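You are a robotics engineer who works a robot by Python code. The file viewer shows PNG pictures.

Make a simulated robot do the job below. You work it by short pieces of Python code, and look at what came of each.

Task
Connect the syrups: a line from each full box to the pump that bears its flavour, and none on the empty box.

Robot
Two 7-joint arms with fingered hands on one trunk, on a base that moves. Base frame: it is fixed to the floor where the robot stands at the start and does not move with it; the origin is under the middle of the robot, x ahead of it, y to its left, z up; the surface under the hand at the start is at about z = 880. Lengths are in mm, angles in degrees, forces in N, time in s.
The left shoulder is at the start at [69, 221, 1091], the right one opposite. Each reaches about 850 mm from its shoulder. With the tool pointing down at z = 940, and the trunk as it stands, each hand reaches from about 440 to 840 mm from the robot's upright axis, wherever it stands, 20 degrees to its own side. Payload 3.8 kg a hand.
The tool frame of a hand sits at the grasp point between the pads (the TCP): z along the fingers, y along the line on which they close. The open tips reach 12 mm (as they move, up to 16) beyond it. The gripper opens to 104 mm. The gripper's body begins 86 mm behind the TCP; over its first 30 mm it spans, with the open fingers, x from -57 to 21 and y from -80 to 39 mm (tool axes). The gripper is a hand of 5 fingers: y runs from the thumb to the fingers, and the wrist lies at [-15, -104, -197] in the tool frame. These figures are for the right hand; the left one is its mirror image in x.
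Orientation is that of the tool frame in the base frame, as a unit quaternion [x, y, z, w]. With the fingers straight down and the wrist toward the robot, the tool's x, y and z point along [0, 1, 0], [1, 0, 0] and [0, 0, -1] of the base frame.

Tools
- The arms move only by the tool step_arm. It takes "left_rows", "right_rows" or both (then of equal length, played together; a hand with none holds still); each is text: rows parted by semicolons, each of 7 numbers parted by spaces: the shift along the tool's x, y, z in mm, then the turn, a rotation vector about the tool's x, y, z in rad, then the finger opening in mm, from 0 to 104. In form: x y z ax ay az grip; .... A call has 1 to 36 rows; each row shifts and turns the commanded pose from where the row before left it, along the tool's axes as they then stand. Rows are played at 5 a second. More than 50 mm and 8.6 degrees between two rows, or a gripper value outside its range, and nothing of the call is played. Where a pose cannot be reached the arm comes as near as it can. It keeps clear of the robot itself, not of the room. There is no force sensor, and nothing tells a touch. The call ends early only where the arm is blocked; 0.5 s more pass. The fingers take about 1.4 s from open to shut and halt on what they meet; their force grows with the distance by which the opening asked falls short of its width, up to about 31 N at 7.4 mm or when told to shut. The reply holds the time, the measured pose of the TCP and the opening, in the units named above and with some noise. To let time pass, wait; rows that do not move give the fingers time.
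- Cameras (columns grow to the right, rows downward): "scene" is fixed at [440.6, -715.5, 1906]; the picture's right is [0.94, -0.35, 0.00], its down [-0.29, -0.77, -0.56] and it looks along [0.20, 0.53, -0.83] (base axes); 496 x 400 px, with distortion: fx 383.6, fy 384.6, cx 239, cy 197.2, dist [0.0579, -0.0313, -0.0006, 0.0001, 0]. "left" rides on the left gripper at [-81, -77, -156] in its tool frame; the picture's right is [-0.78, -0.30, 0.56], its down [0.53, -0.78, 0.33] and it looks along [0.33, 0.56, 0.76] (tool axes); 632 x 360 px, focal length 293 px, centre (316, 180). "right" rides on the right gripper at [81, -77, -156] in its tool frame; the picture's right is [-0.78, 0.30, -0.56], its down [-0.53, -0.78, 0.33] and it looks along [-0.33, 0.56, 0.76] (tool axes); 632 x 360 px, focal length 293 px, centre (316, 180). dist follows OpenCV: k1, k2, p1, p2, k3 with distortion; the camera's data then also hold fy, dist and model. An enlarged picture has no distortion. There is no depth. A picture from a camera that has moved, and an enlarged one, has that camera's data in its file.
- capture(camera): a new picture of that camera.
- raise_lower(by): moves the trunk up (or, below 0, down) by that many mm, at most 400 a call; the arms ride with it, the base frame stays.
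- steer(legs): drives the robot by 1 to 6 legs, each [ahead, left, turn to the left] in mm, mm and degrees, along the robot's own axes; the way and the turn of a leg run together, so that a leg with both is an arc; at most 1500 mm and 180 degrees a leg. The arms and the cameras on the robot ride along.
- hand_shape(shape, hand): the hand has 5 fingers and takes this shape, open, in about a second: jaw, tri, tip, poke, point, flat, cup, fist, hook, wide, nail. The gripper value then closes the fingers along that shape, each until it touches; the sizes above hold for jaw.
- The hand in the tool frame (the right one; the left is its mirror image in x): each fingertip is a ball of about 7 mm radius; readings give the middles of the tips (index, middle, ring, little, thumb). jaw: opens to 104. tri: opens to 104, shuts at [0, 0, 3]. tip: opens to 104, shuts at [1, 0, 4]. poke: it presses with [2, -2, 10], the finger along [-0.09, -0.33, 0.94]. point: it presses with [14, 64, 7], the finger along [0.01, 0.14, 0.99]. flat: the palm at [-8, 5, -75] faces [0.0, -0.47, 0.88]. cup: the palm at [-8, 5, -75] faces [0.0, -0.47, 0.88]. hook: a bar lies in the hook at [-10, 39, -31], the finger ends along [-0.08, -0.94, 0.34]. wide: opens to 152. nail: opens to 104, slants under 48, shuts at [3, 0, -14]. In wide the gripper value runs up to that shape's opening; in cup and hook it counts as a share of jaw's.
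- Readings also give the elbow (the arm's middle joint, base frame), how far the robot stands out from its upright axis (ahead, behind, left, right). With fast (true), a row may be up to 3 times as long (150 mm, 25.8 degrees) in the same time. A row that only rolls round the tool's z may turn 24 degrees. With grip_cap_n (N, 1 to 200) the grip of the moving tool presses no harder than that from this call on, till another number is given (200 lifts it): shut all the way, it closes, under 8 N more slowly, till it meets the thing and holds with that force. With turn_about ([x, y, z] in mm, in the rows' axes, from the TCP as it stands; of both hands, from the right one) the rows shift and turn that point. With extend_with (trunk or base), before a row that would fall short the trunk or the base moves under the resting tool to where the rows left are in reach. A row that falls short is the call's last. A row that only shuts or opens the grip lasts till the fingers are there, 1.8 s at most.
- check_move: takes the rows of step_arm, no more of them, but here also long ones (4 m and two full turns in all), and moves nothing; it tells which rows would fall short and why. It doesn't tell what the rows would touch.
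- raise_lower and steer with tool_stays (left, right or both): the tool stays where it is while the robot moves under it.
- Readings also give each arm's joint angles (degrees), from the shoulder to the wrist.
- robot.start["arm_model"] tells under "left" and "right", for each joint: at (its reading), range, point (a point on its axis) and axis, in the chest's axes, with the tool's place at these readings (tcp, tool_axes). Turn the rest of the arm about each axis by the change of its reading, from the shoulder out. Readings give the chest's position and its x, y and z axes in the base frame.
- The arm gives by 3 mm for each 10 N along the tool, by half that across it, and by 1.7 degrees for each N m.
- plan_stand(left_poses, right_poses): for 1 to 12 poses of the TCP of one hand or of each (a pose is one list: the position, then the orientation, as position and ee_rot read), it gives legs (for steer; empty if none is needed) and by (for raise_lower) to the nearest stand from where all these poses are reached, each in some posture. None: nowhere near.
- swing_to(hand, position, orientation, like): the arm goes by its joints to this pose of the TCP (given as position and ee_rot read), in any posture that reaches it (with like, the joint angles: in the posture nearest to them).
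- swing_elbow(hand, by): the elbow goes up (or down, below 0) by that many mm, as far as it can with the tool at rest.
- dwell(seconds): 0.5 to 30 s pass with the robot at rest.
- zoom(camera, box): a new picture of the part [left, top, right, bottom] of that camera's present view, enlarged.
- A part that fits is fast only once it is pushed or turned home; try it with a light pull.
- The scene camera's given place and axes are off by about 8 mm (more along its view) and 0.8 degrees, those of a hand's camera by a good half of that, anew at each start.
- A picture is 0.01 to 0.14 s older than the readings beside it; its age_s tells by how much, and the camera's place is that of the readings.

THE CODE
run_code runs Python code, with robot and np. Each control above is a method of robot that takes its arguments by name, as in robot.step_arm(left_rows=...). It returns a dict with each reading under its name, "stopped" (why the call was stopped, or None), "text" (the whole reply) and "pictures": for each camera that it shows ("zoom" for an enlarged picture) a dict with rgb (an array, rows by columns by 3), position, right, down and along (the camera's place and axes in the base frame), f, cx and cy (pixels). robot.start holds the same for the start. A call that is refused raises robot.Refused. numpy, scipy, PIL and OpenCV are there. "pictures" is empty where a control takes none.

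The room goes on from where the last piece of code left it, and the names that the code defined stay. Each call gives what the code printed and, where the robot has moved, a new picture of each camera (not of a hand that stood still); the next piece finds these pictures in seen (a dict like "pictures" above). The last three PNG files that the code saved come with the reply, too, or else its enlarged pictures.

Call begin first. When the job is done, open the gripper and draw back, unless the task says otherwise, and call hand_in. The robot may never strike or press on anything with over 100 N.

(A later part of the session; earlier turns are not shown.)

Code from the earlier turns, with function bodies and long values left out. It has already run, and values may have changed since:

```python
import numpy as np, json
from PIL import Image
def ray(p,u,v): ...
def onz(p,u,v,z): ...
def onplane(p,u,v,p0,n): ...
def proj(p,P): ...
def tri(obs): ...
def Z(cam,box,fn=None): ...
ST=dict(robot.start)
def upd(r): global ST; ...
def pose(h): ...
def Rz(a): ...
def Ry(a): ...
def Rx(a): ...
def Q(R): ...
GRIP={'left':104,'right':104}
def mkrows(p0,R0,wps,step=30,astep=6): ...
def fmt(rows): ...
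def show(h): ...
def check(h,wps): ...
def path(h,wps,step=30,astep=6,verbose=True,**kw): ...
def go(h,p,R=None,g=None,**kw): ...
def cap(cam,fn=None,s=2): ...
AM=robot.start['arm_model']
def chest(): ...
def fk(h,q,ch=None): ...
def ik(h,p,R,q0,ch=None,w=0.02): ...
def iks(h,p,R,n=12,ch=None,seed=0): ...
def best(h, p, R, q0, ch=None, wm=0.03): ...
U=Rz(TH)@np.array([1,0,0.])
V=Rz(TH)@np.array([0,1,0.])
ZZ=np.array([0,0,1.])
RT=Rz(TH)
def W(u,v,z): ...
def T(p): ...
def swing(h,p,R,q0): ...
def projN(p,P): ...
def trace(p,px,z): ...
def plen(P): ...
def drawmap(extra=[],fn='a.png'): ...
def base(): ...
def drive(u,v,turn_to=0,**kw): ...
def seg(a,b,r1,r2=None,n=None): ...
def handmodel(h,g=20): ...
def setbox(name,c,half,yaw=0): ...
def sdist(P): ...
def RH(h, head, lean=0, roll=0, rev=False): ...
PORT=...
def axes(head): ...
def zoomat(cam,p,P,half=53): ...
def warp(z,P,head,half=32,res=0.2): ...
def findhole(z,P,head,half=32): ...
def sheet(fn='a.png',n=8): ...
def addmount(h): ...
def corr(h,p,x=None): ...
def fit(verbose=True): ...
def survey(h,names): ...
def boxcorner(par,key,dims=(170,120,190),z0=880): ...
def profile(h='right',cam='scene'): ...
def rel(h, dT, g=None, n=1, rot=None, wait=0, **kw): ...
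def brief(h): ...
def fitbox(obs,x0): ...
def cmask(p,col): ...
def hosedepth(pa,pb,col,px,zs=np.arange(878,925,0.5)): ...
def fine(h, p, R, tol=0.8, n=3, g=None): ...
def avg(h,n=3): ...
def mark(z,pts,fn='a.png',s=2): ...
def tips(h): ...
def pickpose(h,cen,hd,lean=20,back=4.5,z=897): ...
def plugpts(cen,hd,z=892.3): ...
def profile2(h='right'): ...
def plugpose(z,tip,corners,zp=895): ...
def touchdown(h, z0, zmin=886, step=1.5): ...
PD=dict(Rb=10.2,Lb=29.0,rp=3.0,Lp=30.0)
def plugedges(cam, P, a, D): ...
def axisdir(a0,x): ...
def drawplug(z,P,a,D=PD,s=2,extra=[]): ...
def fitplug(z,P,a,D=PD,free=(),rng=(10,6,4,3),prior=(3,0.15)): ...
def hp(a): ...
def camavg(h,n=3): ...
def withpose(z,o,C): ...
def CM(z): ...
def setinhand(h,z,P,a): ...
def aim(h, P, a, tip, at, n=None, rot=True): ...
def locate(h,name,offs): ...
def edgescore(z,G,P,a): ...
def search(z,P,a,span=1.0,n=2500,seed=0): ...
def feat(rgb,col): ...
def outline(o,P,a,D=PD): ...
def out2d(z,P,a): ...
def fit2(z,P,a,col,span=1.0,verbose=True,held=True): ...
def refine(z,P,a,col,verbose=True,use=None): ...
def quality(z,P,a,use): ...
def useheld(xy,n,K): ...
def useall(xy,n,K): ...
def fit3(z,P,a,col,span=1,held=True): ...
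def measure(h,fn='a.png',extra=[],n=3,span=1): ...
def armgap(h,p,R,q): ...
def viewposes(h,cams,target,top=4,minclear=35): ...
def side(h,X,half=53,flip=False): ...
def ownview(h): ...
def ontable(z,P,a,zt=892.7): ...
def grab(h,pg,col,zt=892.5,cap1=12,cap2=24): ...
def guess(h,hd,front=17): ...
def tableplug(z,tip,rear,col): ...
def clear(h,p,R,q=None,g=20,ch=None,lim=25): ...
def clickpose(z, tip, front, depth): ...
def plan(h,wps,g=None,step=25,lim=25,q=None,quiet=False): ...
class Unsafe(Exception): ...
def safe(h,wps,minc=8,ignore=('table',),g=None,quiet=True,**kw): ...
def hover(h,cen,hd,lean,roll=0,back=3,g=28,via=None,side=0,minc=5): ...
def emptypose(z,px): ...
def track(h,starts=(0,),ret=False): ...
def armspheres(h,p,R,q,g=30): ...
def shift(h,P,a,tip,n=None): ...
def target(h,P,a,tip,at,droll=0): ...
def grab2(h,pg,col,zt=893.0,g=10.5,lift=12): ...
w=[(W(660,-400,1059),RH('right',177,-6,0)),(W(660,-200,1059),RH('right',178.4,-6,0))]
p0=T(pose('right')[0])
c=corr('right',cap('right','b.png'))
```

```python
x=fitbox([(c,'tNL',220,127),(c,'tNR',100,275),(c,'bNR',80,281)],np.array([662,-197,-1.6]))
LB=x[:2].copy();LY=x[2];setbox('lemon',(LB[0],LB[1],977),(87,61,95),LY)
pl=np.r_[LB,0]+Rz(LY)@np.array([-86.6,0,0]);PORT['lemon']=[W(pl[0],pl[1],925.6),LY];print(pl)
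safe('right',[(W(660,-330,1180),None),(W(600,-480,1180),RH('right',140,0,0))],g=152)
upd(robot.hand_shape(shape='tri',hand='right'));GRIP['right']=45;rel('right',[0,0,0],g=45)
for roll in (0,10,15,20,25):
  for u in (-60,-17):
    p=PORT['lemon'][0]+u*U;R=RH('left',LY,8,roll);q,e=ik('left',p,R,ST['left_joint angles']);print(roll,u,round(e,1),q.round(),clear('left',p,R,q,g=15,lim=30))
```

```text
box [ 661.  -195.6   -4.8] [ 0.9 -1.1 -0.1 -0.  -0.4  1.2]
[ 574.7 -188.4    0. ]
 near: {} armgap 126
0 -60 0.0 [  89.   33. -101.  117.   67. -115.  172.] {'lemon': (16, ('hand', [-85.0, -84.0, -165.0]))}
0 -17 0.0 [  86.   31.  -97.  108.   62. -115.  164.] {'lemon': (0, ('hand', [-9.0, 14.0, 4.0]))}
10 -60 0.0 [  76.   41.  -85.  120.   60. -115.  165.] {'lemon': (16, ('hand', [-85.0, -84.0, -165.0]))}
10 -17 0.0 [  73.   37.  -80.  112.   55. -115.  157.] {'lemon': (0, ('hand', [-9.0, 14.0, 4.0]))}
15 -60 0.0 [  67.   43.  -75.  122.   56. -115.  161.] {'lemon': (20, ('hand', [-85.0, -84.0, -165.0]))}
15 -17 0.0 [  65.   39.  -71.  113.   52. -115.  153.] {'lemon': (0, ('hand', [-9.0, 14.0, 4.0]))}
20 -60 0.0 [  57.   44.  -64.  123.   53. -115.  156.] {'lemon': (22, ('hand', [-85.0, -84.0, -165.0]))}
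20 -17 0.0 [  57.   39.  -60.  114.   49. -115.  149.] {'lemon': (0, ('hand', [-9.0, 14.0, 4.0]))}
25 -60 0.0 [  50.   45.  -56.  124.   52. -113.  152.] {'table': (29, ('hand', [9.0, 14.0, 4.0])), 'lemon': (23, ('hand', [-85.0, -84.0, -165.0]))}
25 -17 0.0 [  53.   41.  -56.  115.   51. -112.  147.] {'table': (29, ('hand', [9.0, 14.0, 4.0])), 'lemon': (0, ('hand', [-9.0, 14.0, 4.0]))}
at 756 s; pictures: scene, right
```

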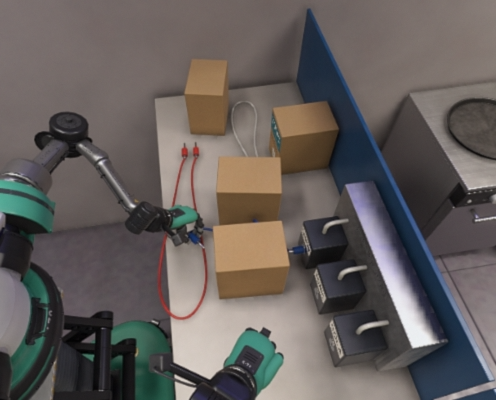

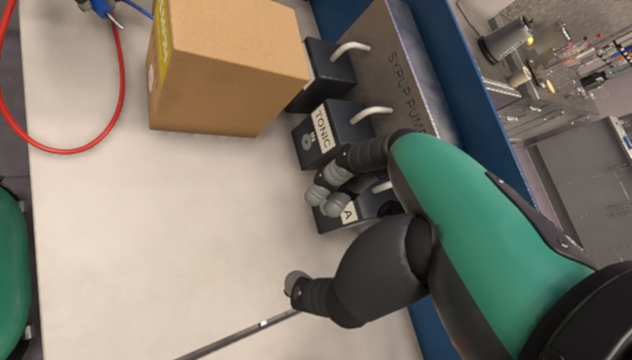

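```python
def inhand(h,P,a):
    p,R=avg(h,2);print(' in tool: front',(R.T@(P-p)).round(1),'axis',(R.T@a).round(3),'tips',[ST[h+'_fingertips'][i] for i in(0,1,4)])
P,a,z=measure('left',n=2);inhand('left',P,a)
print(AM['left']['range'])
```

```text
q 68.7 fit n 70 in 53 med 0.36; front [532.8 -88.8 927. ] tip [ 550.2 -112.5  928. ] head,pitch (-53.8, 1.9) w 13.5
 in tool: front [-19.5  -1.7   5.4] axis [-1.  -0.1  0.1] tips [[-8.3, 14.0, 3.8], [9.0, 15.4, 4.2], [0.9, -16.4, 2.9]]
[[-66.0, 170.0], [-23.0, 147.0], [-147.0, 147.0], [2.0, 144.0], [-164.0, 164.0], [-115.0, 115.0], [-172.0, 172.0]]
at 758 s; pictures: scene, a.png
```

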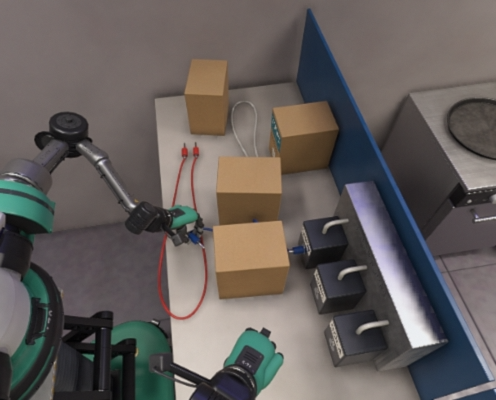

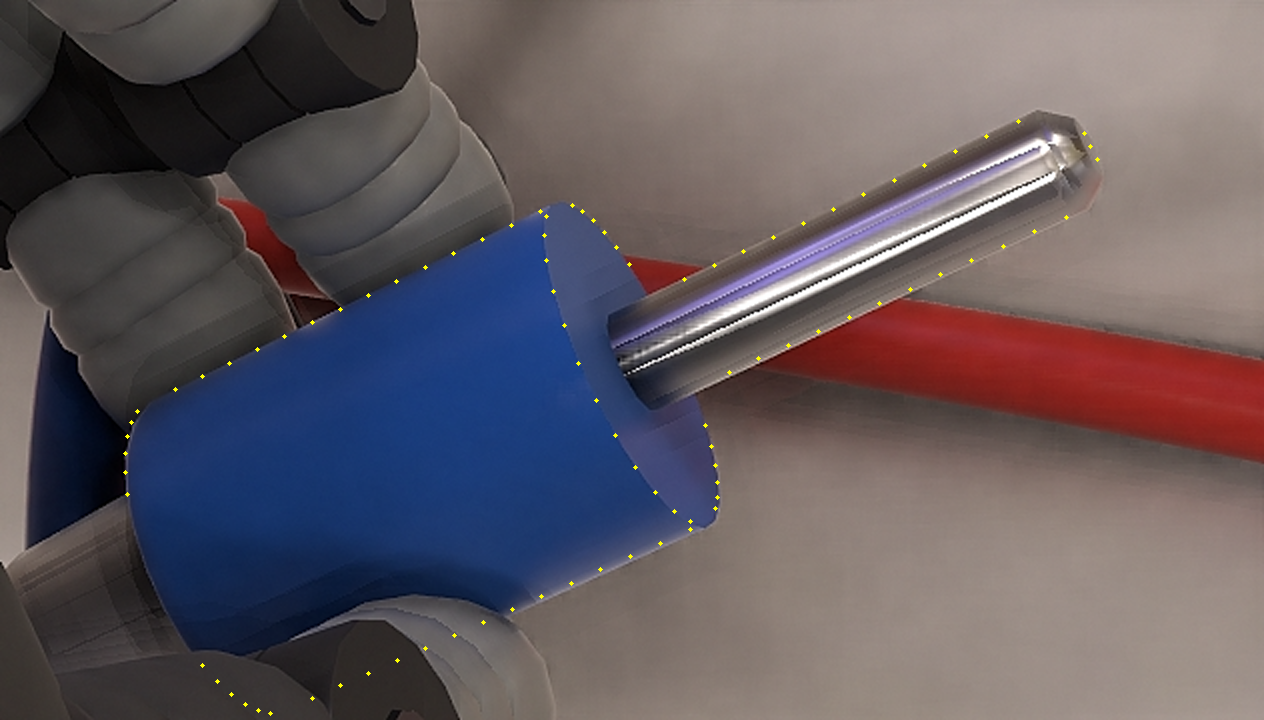

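```python
def margin(h,q):
    rg=np.array(AM[h]['range'],float);m=np.minimum(q-rg[:,0],rg[:,1]-q);return int(m.min()),int(m.argmin())+1
c0,C0=chest();print(T(c0))
for du,dv,dz in[(0,0,0),(-60,0,0),(-120,0,0),(0,-80,0),(-60,-80,0),(0,0,60),(-60,0,60),(-60,0,-60)]:
    ch=(c0+W(du,dv,dz),C0);o=[]
    for u in (-70,-17):
        p=PORT['lemon'][0]+u*U;R=RH('left',LY+3,9,20);q,e=ik('left',p,R,ST['left_joint angles'],ch);o.append((round(e,1),q.round().tolist(),margin('left',q)))
    print(du,dv,dz,o)
```

```text
[ 108.3 -321.9 1215.8]
0 0 0 [(np.float64(0.0), [58.0, 45.0, -66.0, 126.0, 54.0, -115.0, 162.0], (0, 6)), (np.float64(0.0), [57.0, 40.0, -62.0, 114.0, 50.0, -115.0, 153.0], (0, 6))]
-60 0 0 [(np.float64(0.0), [57.0, 39.0, -61.0, 113.0, 49.0, -115.0, 152.0], (0, 6)), (np.float64(0.0), [58.0, 32.0, -57.0, 100.0, 44.0, -114.0, 143.0], (1, 6))]
-120 0 0 [(np.float64(0.0), [59.0, 32.0, -58.0, 99.0, 44.0, -113.0, 142.0], (1, 6)), (np.float64(0.0), [64.0, 26.0, -58.0, 84.0, 42.0, -109.0, 135.0], (6, 6))]
0 -80 0 [(np.float64(0.0), [49.0, 60.0, -56.0, 130.0, 54.0, -109.0, 151.0], (5, 6)), (np.float64(0.0), [52.0, 53.0, -55.0, 118.0, 51.0, -110.0, 144.0], (5, 6))]
-60 -80 0 [(np.float64(0.0), [53.0, 52.0, -55.0, 117.0, 51.0, -110.0, 144.0], (5, 6)), (np.float64(0.0), [57.0, 45.0, -55.0, 104.0, 48.0, -108.0, 137.0], (6, 6))]
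0 0 60 [(np.float64(0.0), [43.0, 41.0, -60.0, 122.0, 39.0, -113.0, 155.0], (1, 6)), (np.float64(0.0), [48.0, 37.0, -60.0, 111.0, 40.0, -110.0, 149.0], (4, 6))]
-60 0 60 [(np.float64(0.0), [48.0, 37.0, -60.0, 109.0, 40.0, -110.0, 149.0], (5, 6)), (np.float64(0.0), [53.0, 32.0, -60.0, 97.0, 40.0, -107.0, 143.0], (8, 6))]
-60 0 -60 [(np.float64(0.0), [73.0, 42.0, -69.0, 114.0, 64.0, -115.0, 157.0], (0, 6)), (np.float64(0.0), [72.0, 36.0, -64.0, 102.0, 57.0, -115.0, 147.0], (0, 6))]
at 758 s; pictures: none, as the robot has not moved
```

```python
x_,y_,h_=ST['robot x, y, heading'];d=Rz(h_).T@(W(50,-390,0)-np.array([x_,y_,0]))
r=upd(robot.steer(legs=[[float(d[0]),float(d[1]),0]],tool_stays='left'));print(base(),r['stopped'])
r=upd(robot.raise_lower(by=40,tool_stays='left'));print(r['stopped']);show('left')
P,a,z=track('left')
at=RT@Rz(LY)@np.array([1.,0,0]);H=PORT['lemon'][0]
pt,Rt=target('left',P,a,H-at*22,at,droll=20);print(T(pt),hp(-Rt[:,0]))
p0,R0=pose('left')
w=[(W(495,-130,935),RH('left',-30,8,10)),(pt,Rt)]
safe('left',w,quiet=False,step=12,astep=3)
P,a,z=track('left')
```

```text
(array([  50.6, -394.6]), -0.6999999999999993) None
None
left p [ 498.7 -169.5  926.7] x [-0.48, 0.87, -0.14] y [0.87, 0.49, -0.0] z [0.06, -0.12, -0.99] w 13.5 elb [181.0, 63.9, 1183.9] q [48.0, 73.0, -63.9, 118.3, 33.4, -73.1, 95.8] t 761.6
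 t 761.6 q 67 tip [ 548.7 -111.3  926.4] (-53.9, 2.1) w 13.5
[ 505.7 -180.5  927. ] (0.8, 4.0)
 wp [ 495. -130.  935.] q [ 50.  62. -61. 119.  41. -94. 115.] e 0.0 elb [ 202.   75. 1155.]
 wp [ 505.7 -180.5  927. ] q [  50.   48.  -57.  107.   50. -107.  139.] e 0.0 elb [ 246.   27. 1120.]
 near: {'lemon': (20, ('hand', [-85.0, -84.0, -165.0]), [506.0, -181.0, 927.0])} armgap 269
 t 765.8 q 64 tip [ 553.4 -185.9  929.3] (-4.3, 1.6) w 13.5
at 766 s; pictures: scene, right, left, 1268_zoom.png, 1272_zoom.png
```

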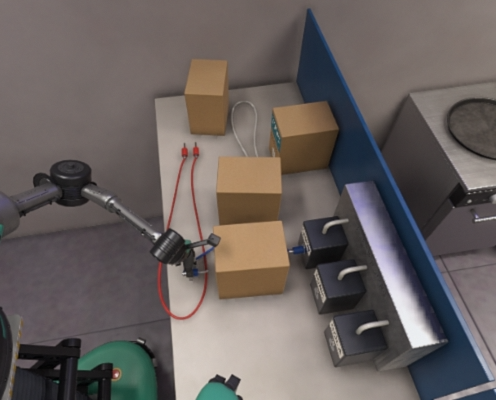

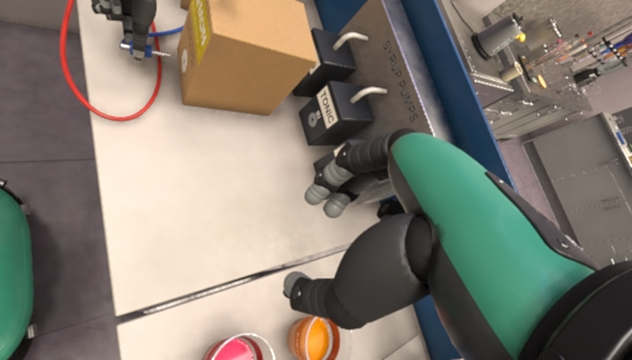

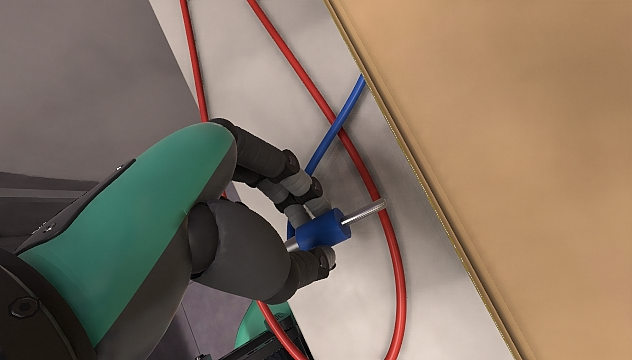

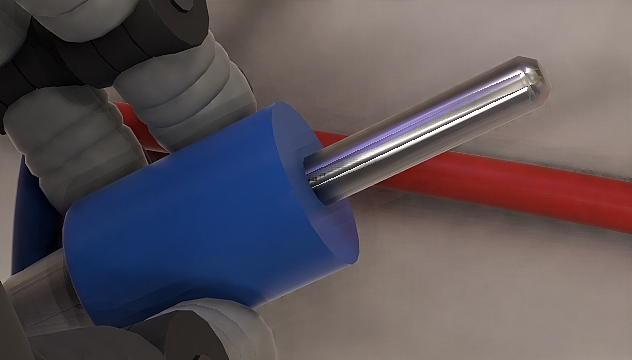

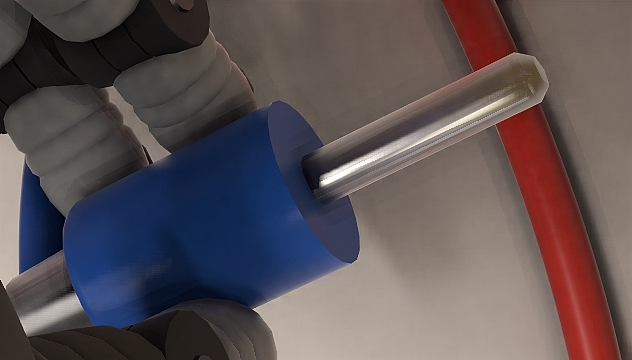

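```python
o,C=camavg('left',2);full=withpose(cap('left','a.png'),o,C);print('cam',T(o))
zz=withpose(Z('left',[380,130,486,190],'b.png'),o,C)
fullL=full
cams=[W(u,v,z) for u in(470,510) for v in(-360,-400) for z in(990,1040)]
VP=viewposes('right',cams,H-at*10)
```

```text
cam [ 572.8 -199.3 1102.8]
122 tcp [ 622.3 -339.4  939.6] z [ 3.   6.3 -7.1] x [-5.5  7.2  4.1] q [ 26.  14. -35.  86.  52. -24.  -4.] gap 152 (90, 180) [ 470. -400. 1040.]
125 tcp [ 638.2 -336.1  972.6] z [ 4.6  3.8 -8.1] x [-7.8  6.  -1.6] q [ 42.  21. -49.  86.  56. -27. -24.] gap 126 (120, 90) [ 470. -400. 1040.]
193 tcp [ 417.8 -246.   971.2] z [-0.4 10.   0.4] x [10.   0.5 -0.5] q [ 19.  12. -39. 105.  63. -74. 133.] gap 68 (120, 90) [ 510. -400. 1040.]
244 tcp [ 406.8 -228.5  980.7] z [1.5 9.9 0.7] x [ 9.9 -1.4 -0.9] q [  7.   3. -35. 112.  47. -74. 140.] gap 58 (120, 90) [ 470. -400. 1040.]
at 767 s; pictures: scene, a.png, b.png
```

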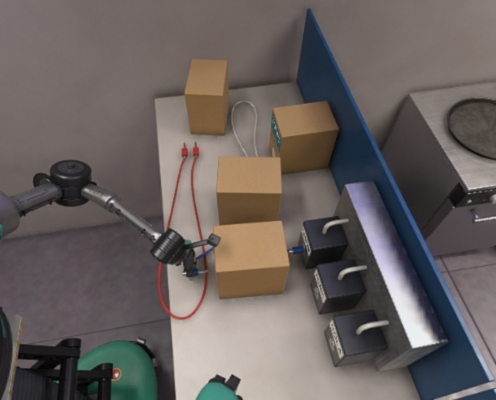

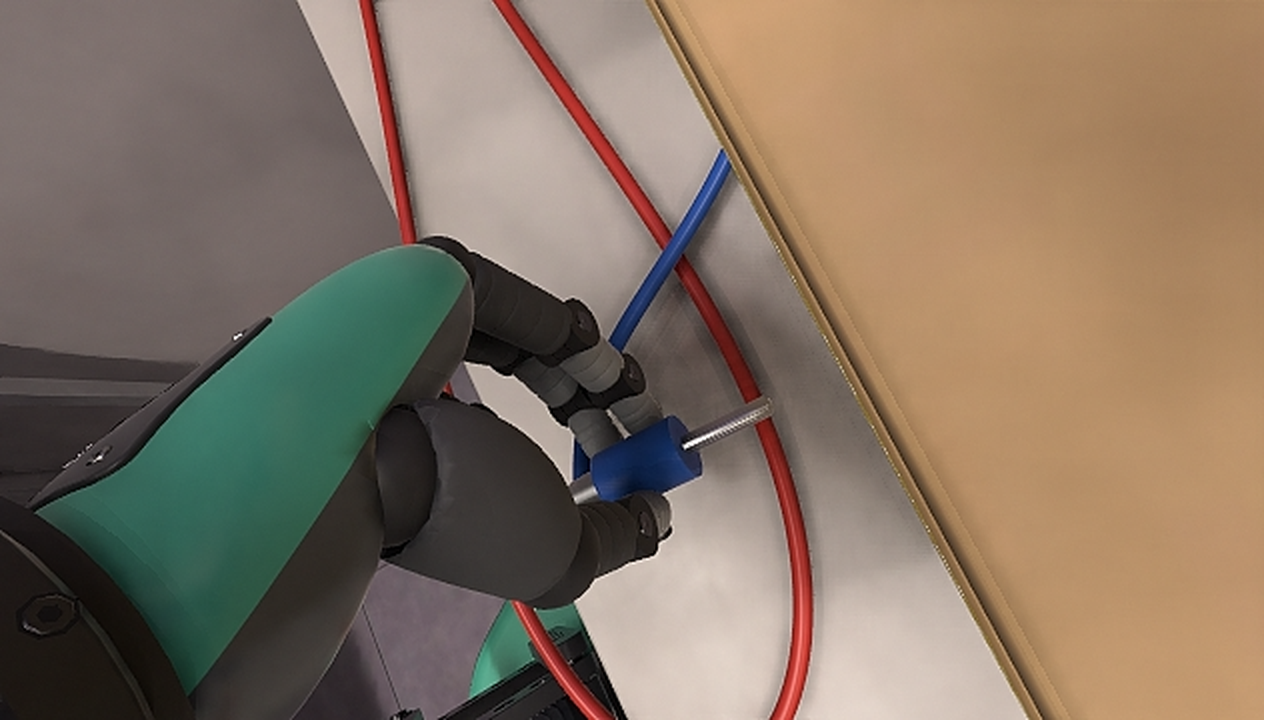

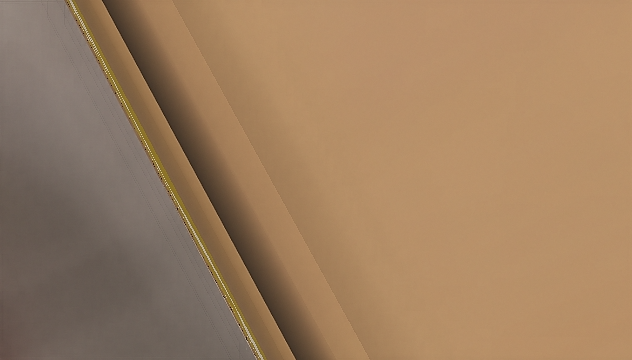

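```python
A1=onz(fullL,322.5,0,884);A2=onz(fullL,514,360,884);A3=onz(zz,64,0,884);A4=onz(zz,253,359,884)
print(T(A1),T(A2),T(A3),T(A4));d=T(A1-A2);fy=np.degrees(np.arctan2(d[1],d[0]))-90;print('face heading',fy)
FP=(A3+A4)/2;LY=fy;at=RT@Rz(LY)@np.array([1.,0,0])
pIn,RIn=pose('left')
rel('left',[-22,0,0],n=6,rot=[0,-16,0],wait=2)
o,C=camavg('left',3);full=withpose(dict(f=292.8,cx=316.,cy=180.),o,C);print('cam',T(o))
z=withpose(zoomat('left',full,H),o,C);Image.fromarray(z['rgb']).save('a.png')
uv,s,vis=findhole(z,H,LY);Image.fromarray(vis).save('b.png');print(uv,s,T(onplane(z,uv[0],uv[1],FP,at)),T(onz(z,uv[0],uv[1],925.6)));zh=z;uvh=uv
```

```text
[590.3 -10.9 884. ] [ 564.3 -303.5  884. ] [ 578.5 -138.4  884. ] [ 573.9 -187.9  884. ]
face heading -5.078707712900922
cam [ 501.6 -199.  1115.2]
[315.7 201.3] 0.8335782885551453 [ 573.8 -190.2  924.7] [ 573.4 -190.3  925.6]
at 770 s; pictures: scene, left, a.png, b.png
```

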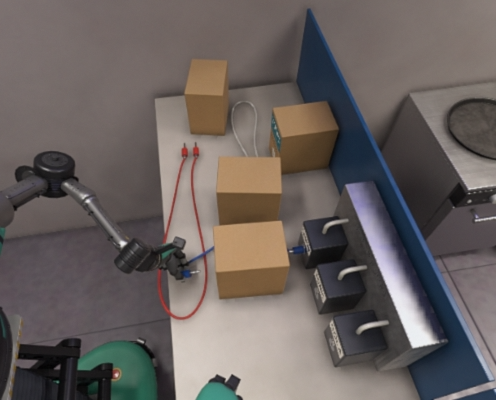

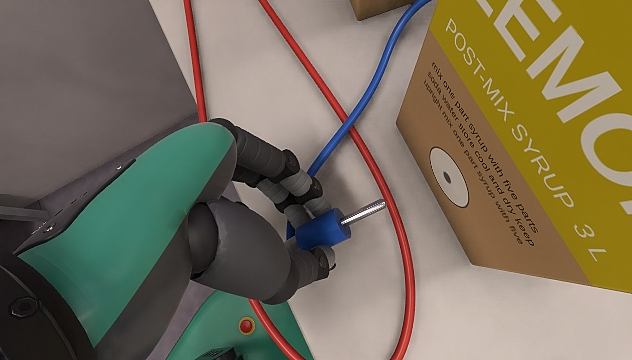

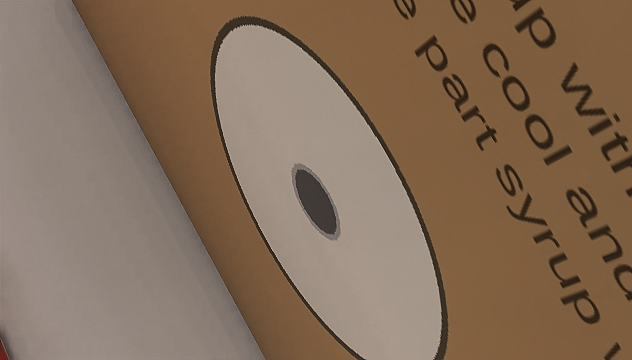

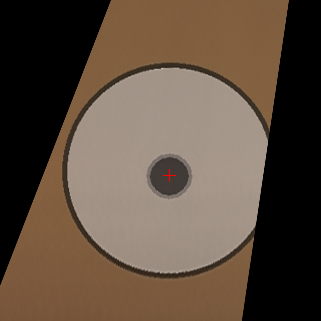

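```python
H=W(573.6,-190.3,925.5);PORT['lemon']=[H,LY]
rel('left',[18,0,0],n=6,rot=[0,16,0],wait=2)
P,a,z=measure('left',fn=None,n=2)
aim('left',P,a,H-at*12,at)
_,pv,Rv,qv,*_=VP[1]
try:
    safe('right',[(pv+[0,0,120]-60*V,Rv),(pv,Rv)],quiet=False,g=45)
except Unsafe as e: print('unsafe',e)
P,a,z=measure('left',n=2)
zs=side('right',H-at*15,45);mark(zs,[(H,(255,0,0)),(P+a*PD['Lp'],(0,255,0)),(P,(0,255,0))],'b.png');
```

```text
q 65.7 fit n 68 in 50 med 0.31; front [ 521.1 -183.1  928.9] tip [ 550.5 -185.3  929.8] head,pitch (-4.2, 1.7) w 13.5
 move [11.3 -3.2 -2.9] rot [ 0.1  1.7 -0.8]
 wp [ 638.2 -396.1 1092.6] q [ 48.  30. -41.  98.  62. -41. -19.] e 0.0 elb [ 272. -746. 1085.]
 wp [ 638.2 -336.1  972.6] q [ 41.  21. -49.  86.  56. -27. -25.] e 0.0 elb [ 260. -699. 1046.]
 near: {} armgap 115
 q 35.5 fit n 31 in 23 med 0.2; front [ 519.1 -186.3  931.4] tip [ 539.4 -190.7  952.2] head,pitch (-12.3, 45.0) w 13.5
at 778 s; pictures: scene, right, left, a.png, b.png
```

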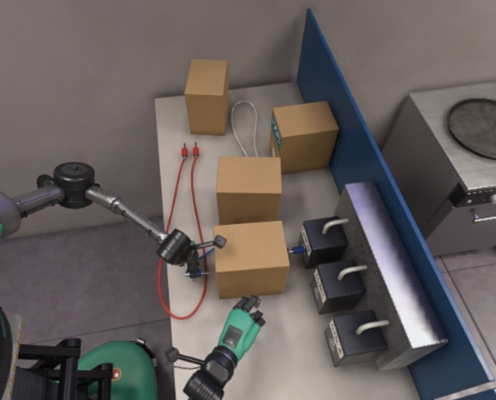

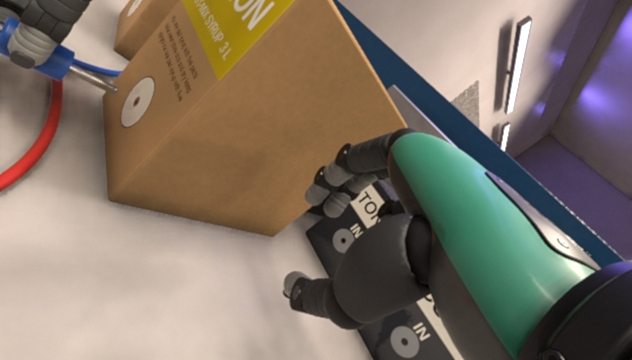

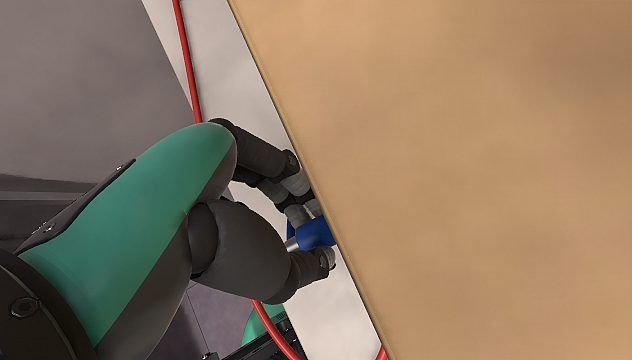

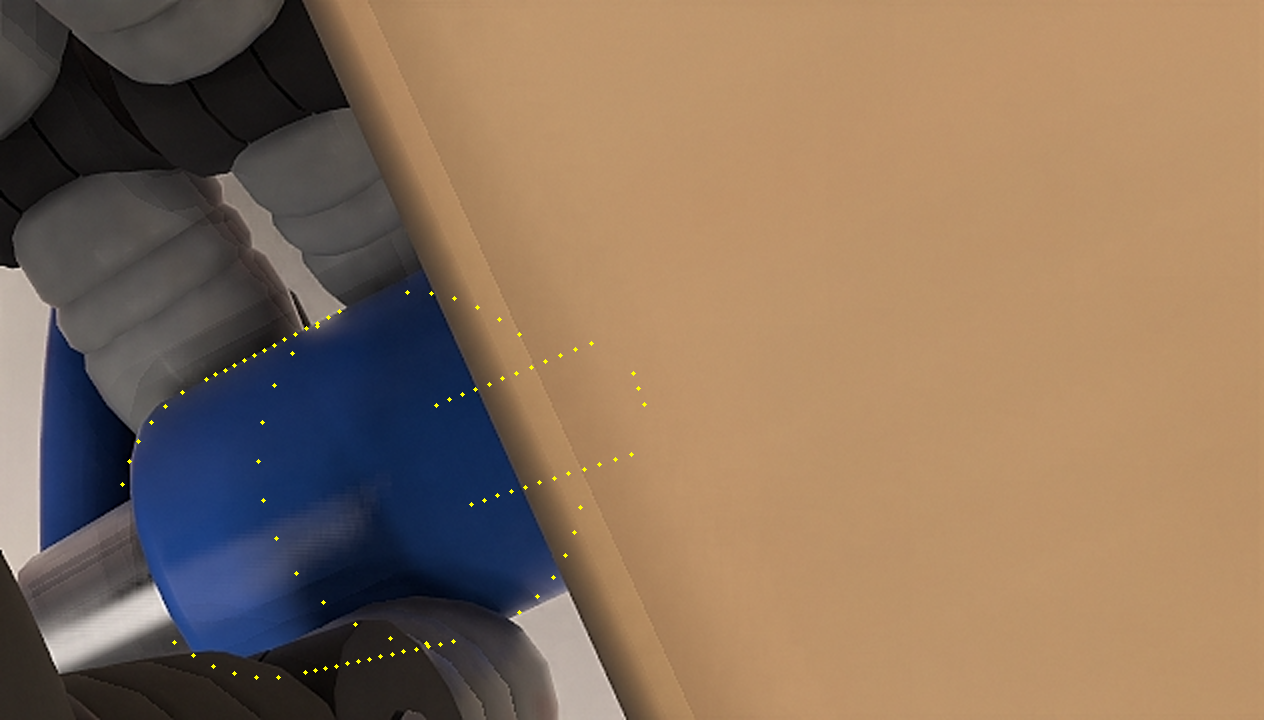

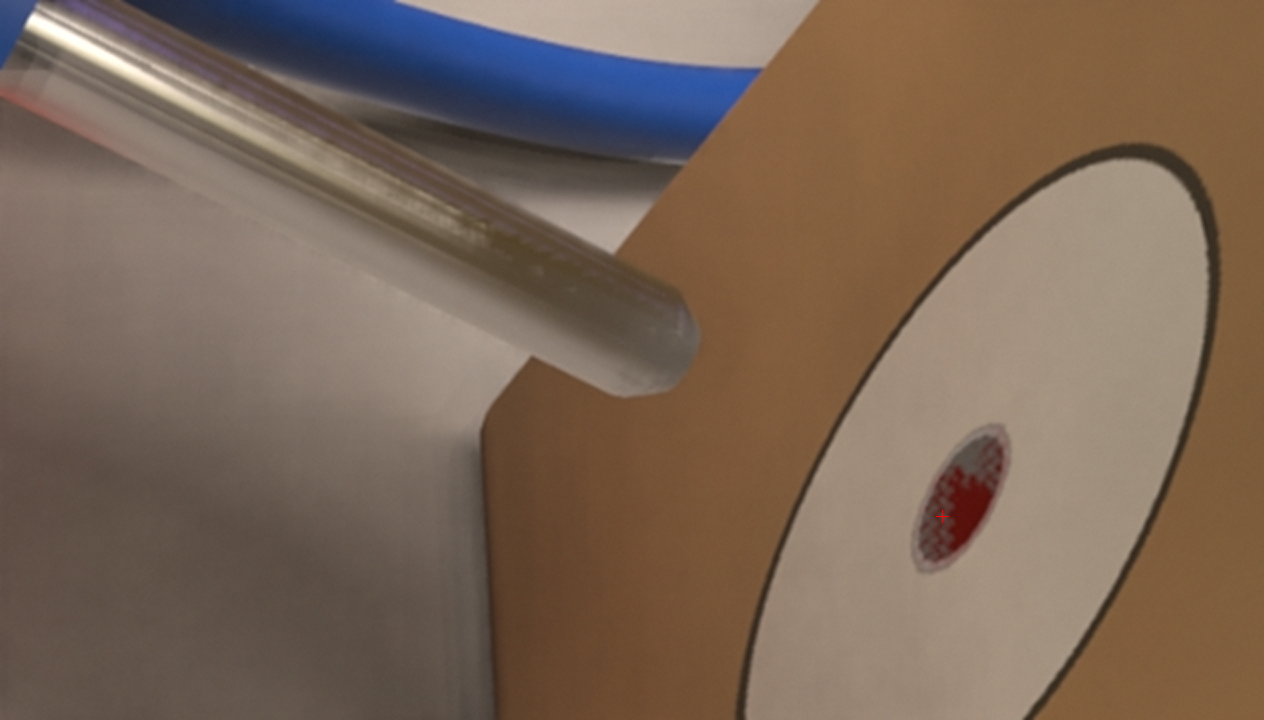

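```python
aT=T(at)
def sideshot(h,X,half=60):
    z=side(h,X,half);return z['rgb']
p_start,_=avg('left',2);ims=[]
for d in (10,6):
    rel('left',aT*d,n=int(d/2.5),wait=2);ims.append(sideshot('right',H-at*18));print((pose('left')[0]-p_start)@at,ST['left_width'])
Image.fromarray(np.vstack(ims)).resize((948,1080)).save('a.png')
```

```text
10.467432234607273 13.5
16.991578750197743 13.6
at 781 s; pictures: scene, left, a.png
```

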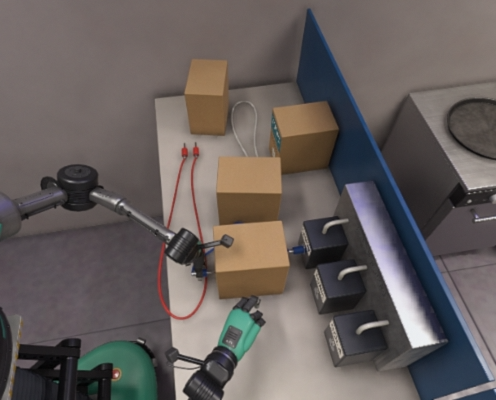

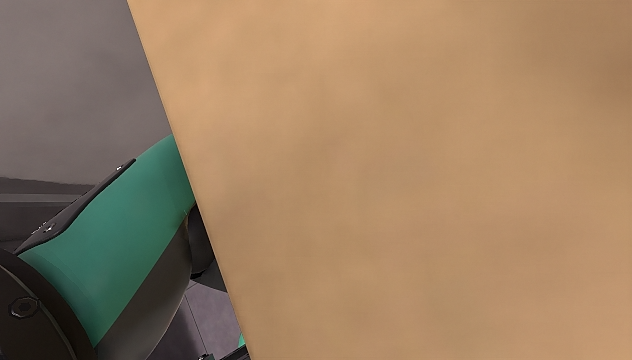

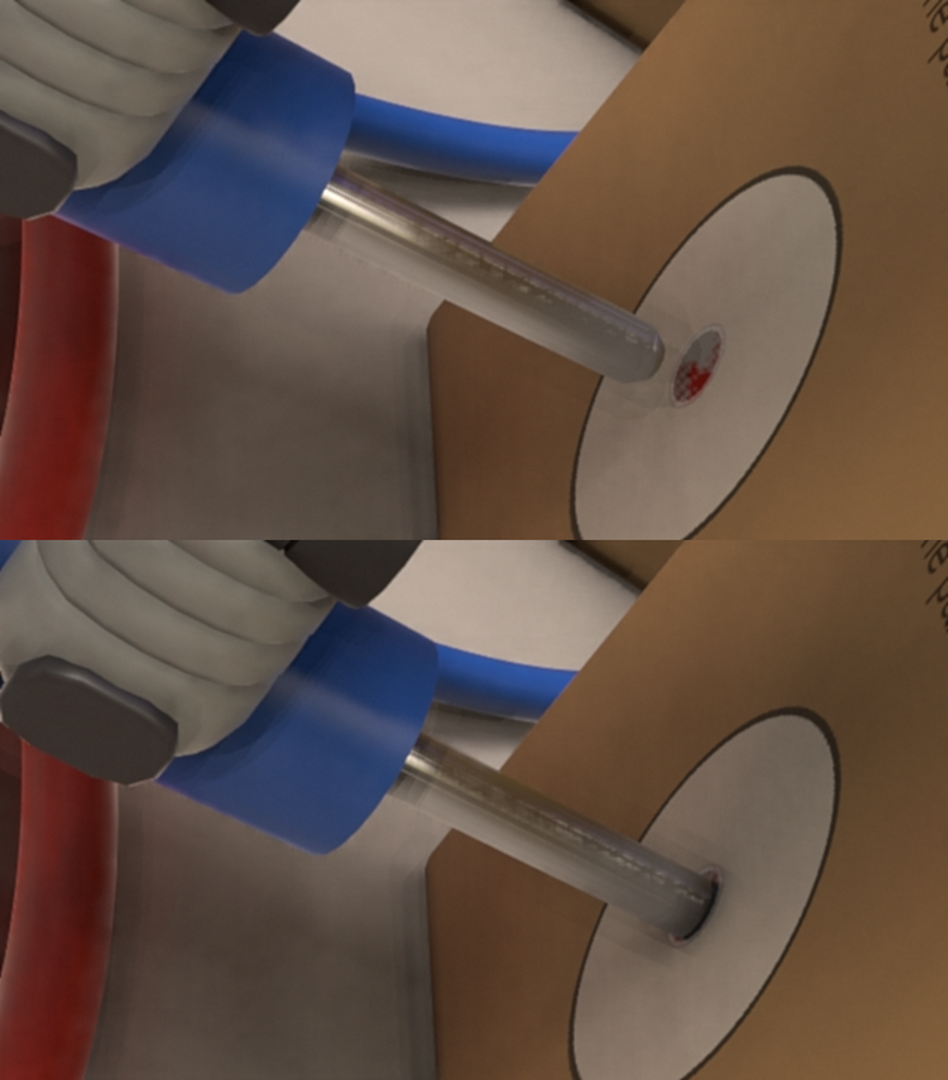

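```python
ims=[];cmd=16
for d in (10,9,5,3):
    rel('left',aT*d,n=max(1,int(d/2.5)),wait=2);cmd+=d;ims.append(sideshot('right',H-at*14));print(cmd,round((avg('left',1)[0]-p_start)@at,1),ST['left_width'])
Image.fromarray(np.vstack([np.hstack(ims[:2]),np.hstack(ims[2:])])).save('a.png')
```

```text
26 25.5 13.6
35 31.5 13.5
40 35.9 13.4
43 37.0 13.4
at 787 s; pictures: scene, left, a.png
```

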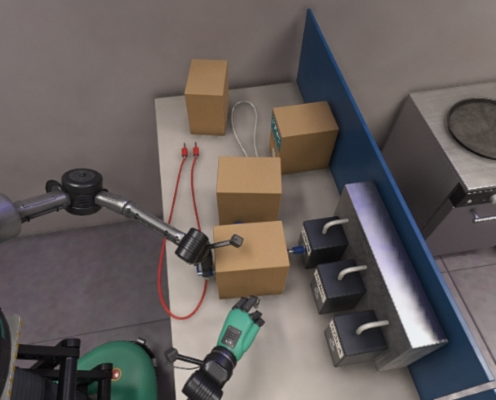

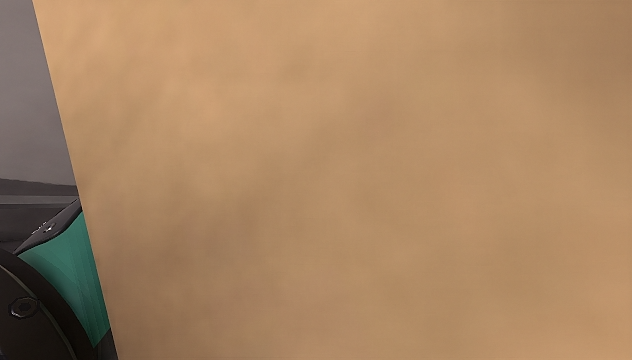

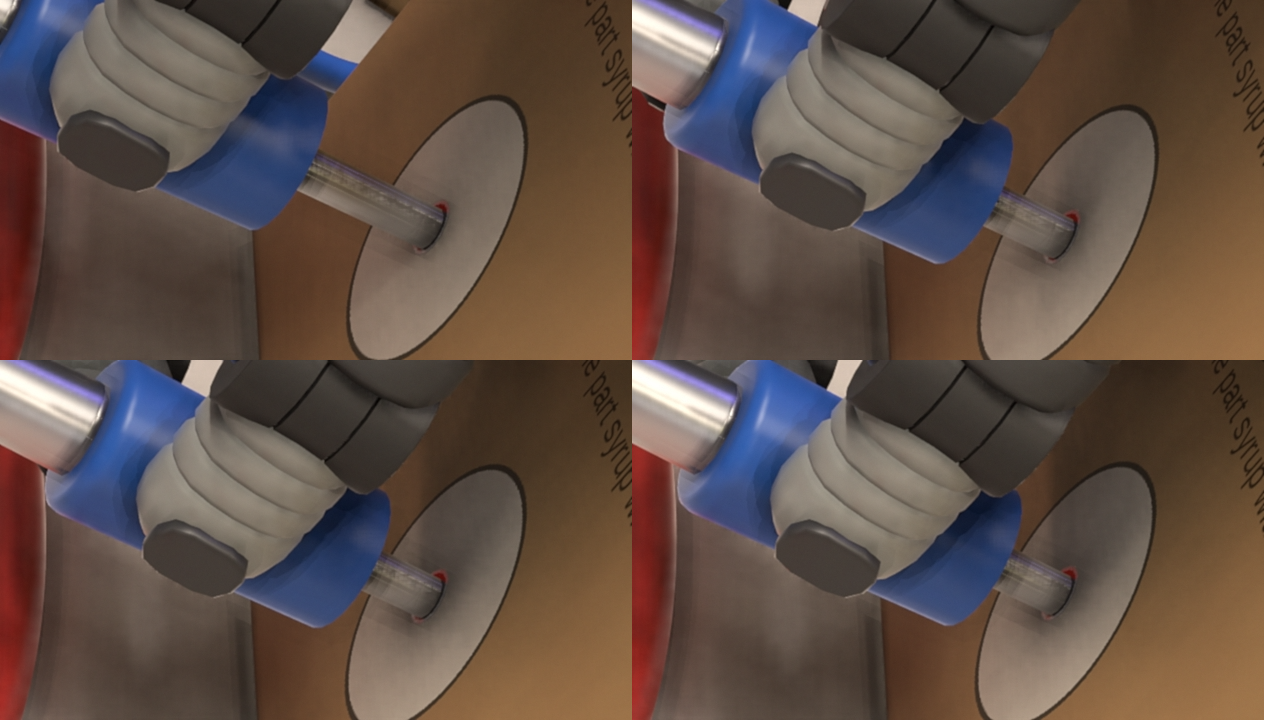

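```python
pm,Rm=avg('left',2);d=pm-p_start;print('along',d@at,'lat',d@np.cross(ZZ,at),'z',d[2]);print('hand x head,pitch',hp(-Rm[:,0]),'y',hp(Rm[:,1]),ST['left_fingertips'])
print(clear('left',pm,Rm,g=13,lim=25));print(ST['left_joint angles'])
c=corr('right',cap('right','a.png'));z=side('right',H-at*22,60)
P0=H-at*10
for nm,X in [('P',P0)]: pass
Image.fromarray(drawplug(z,H-at*10+W(0.3,0,0.8),at)).save('b.png')
Z('scene',[150,200,260,290],'c.png');
```

```text
along 37.04639339258394 lat -0.41801507378749897 z 0.10000000000002274
hand x head,pitch (-0.0, 2.1) y (89.2, -20.4) [[-8.9, 14.5, 3.4], [9.0, 15.4, 4.2], [25.5, -3.9, -65.1], [36.4, -6.3, -70.5], [5.8, -15.8, 2.6]]
{'lemon': (3, ('hand', [-0.0, -45.0, -125.0]))}
[55.5, 40.1, -58.2, 93.4, 48.9, -106.7, 132.0]
at 788 s; pictures: scene, a.png, b.png, c.png
```

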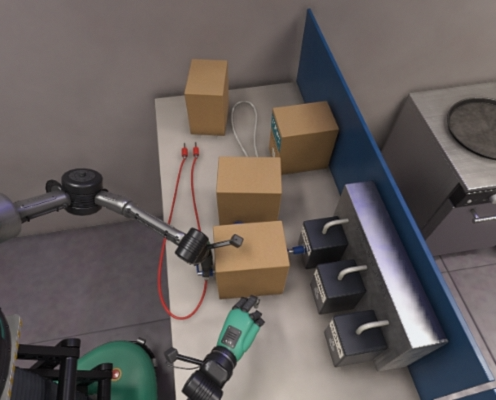

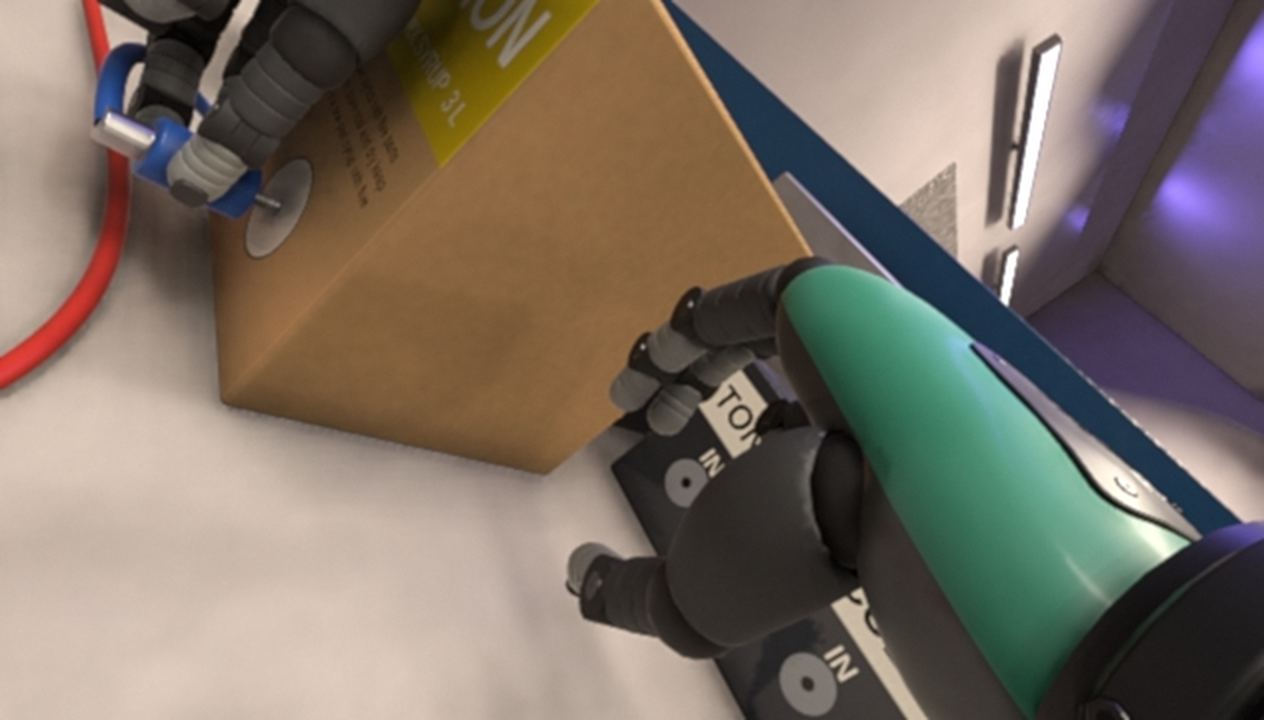

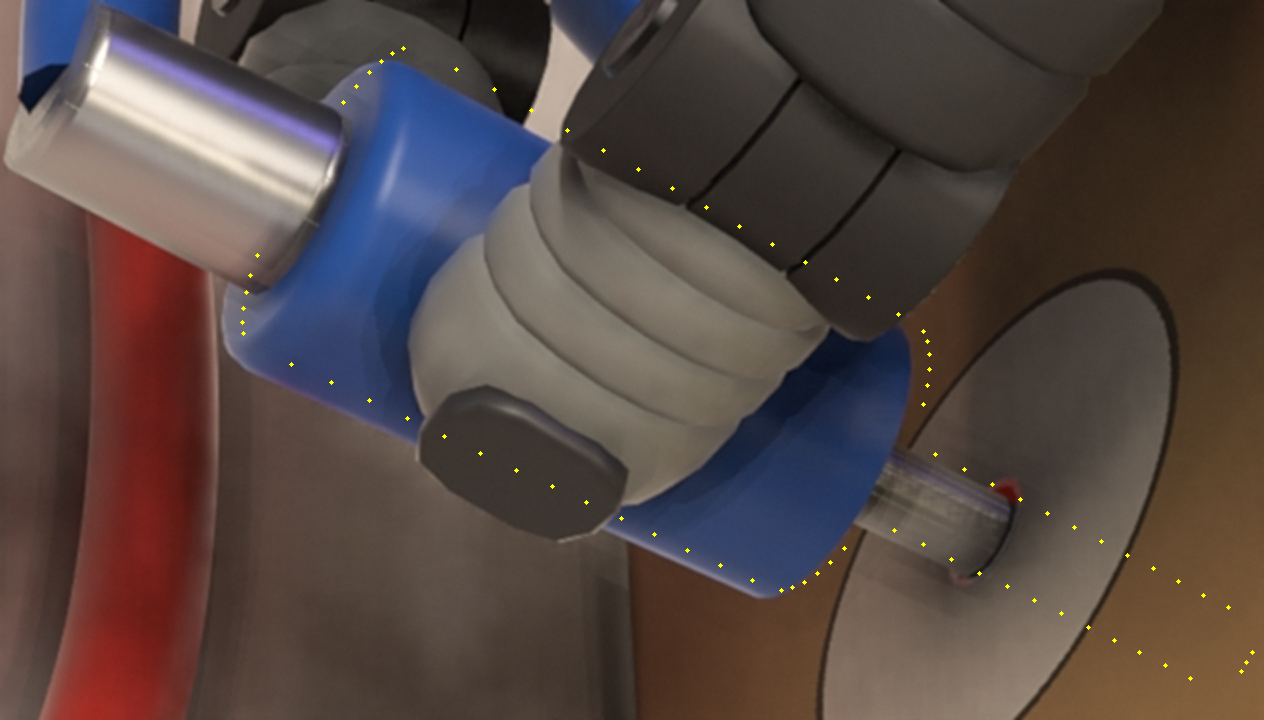

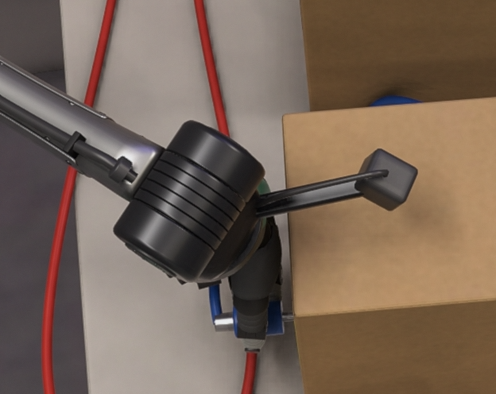

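```python
rel('left',aT*-8,n=3,wait=2);print(ST['left_fingertips'][4])
rel('left',[0,0,0],g=22,wait=2);rel('left',[0,0,0],g=32,wait=2)
z1=side('right',H-at*22,60)
rel('left',[-4,0,40],n=5);rel('left',[-40,0,40],n=4,wait=2)
z2=side('right',H-at*22,60)
Image.fromarray(np.vstack([z1['rgb'],z2['rgb']])).resize((948,1080)).save('a.png');show('left')
```

```text
[4.2, -15.8, 2.8]
left p [ 459.5 -278.5 1006.6] x [-0.98, 0.19, -0.04] y [0.19, 0.92, -0.35] z [-0.02, -0.35, -0.94] w 32.0 elb [271.6, -17.4, 1190.1] q [72.0, 51.5, -70.2, 109.4, 67.1, -109.2, 143.2] t 794.5
at 794 s; pictures: scene, left, a.png
```

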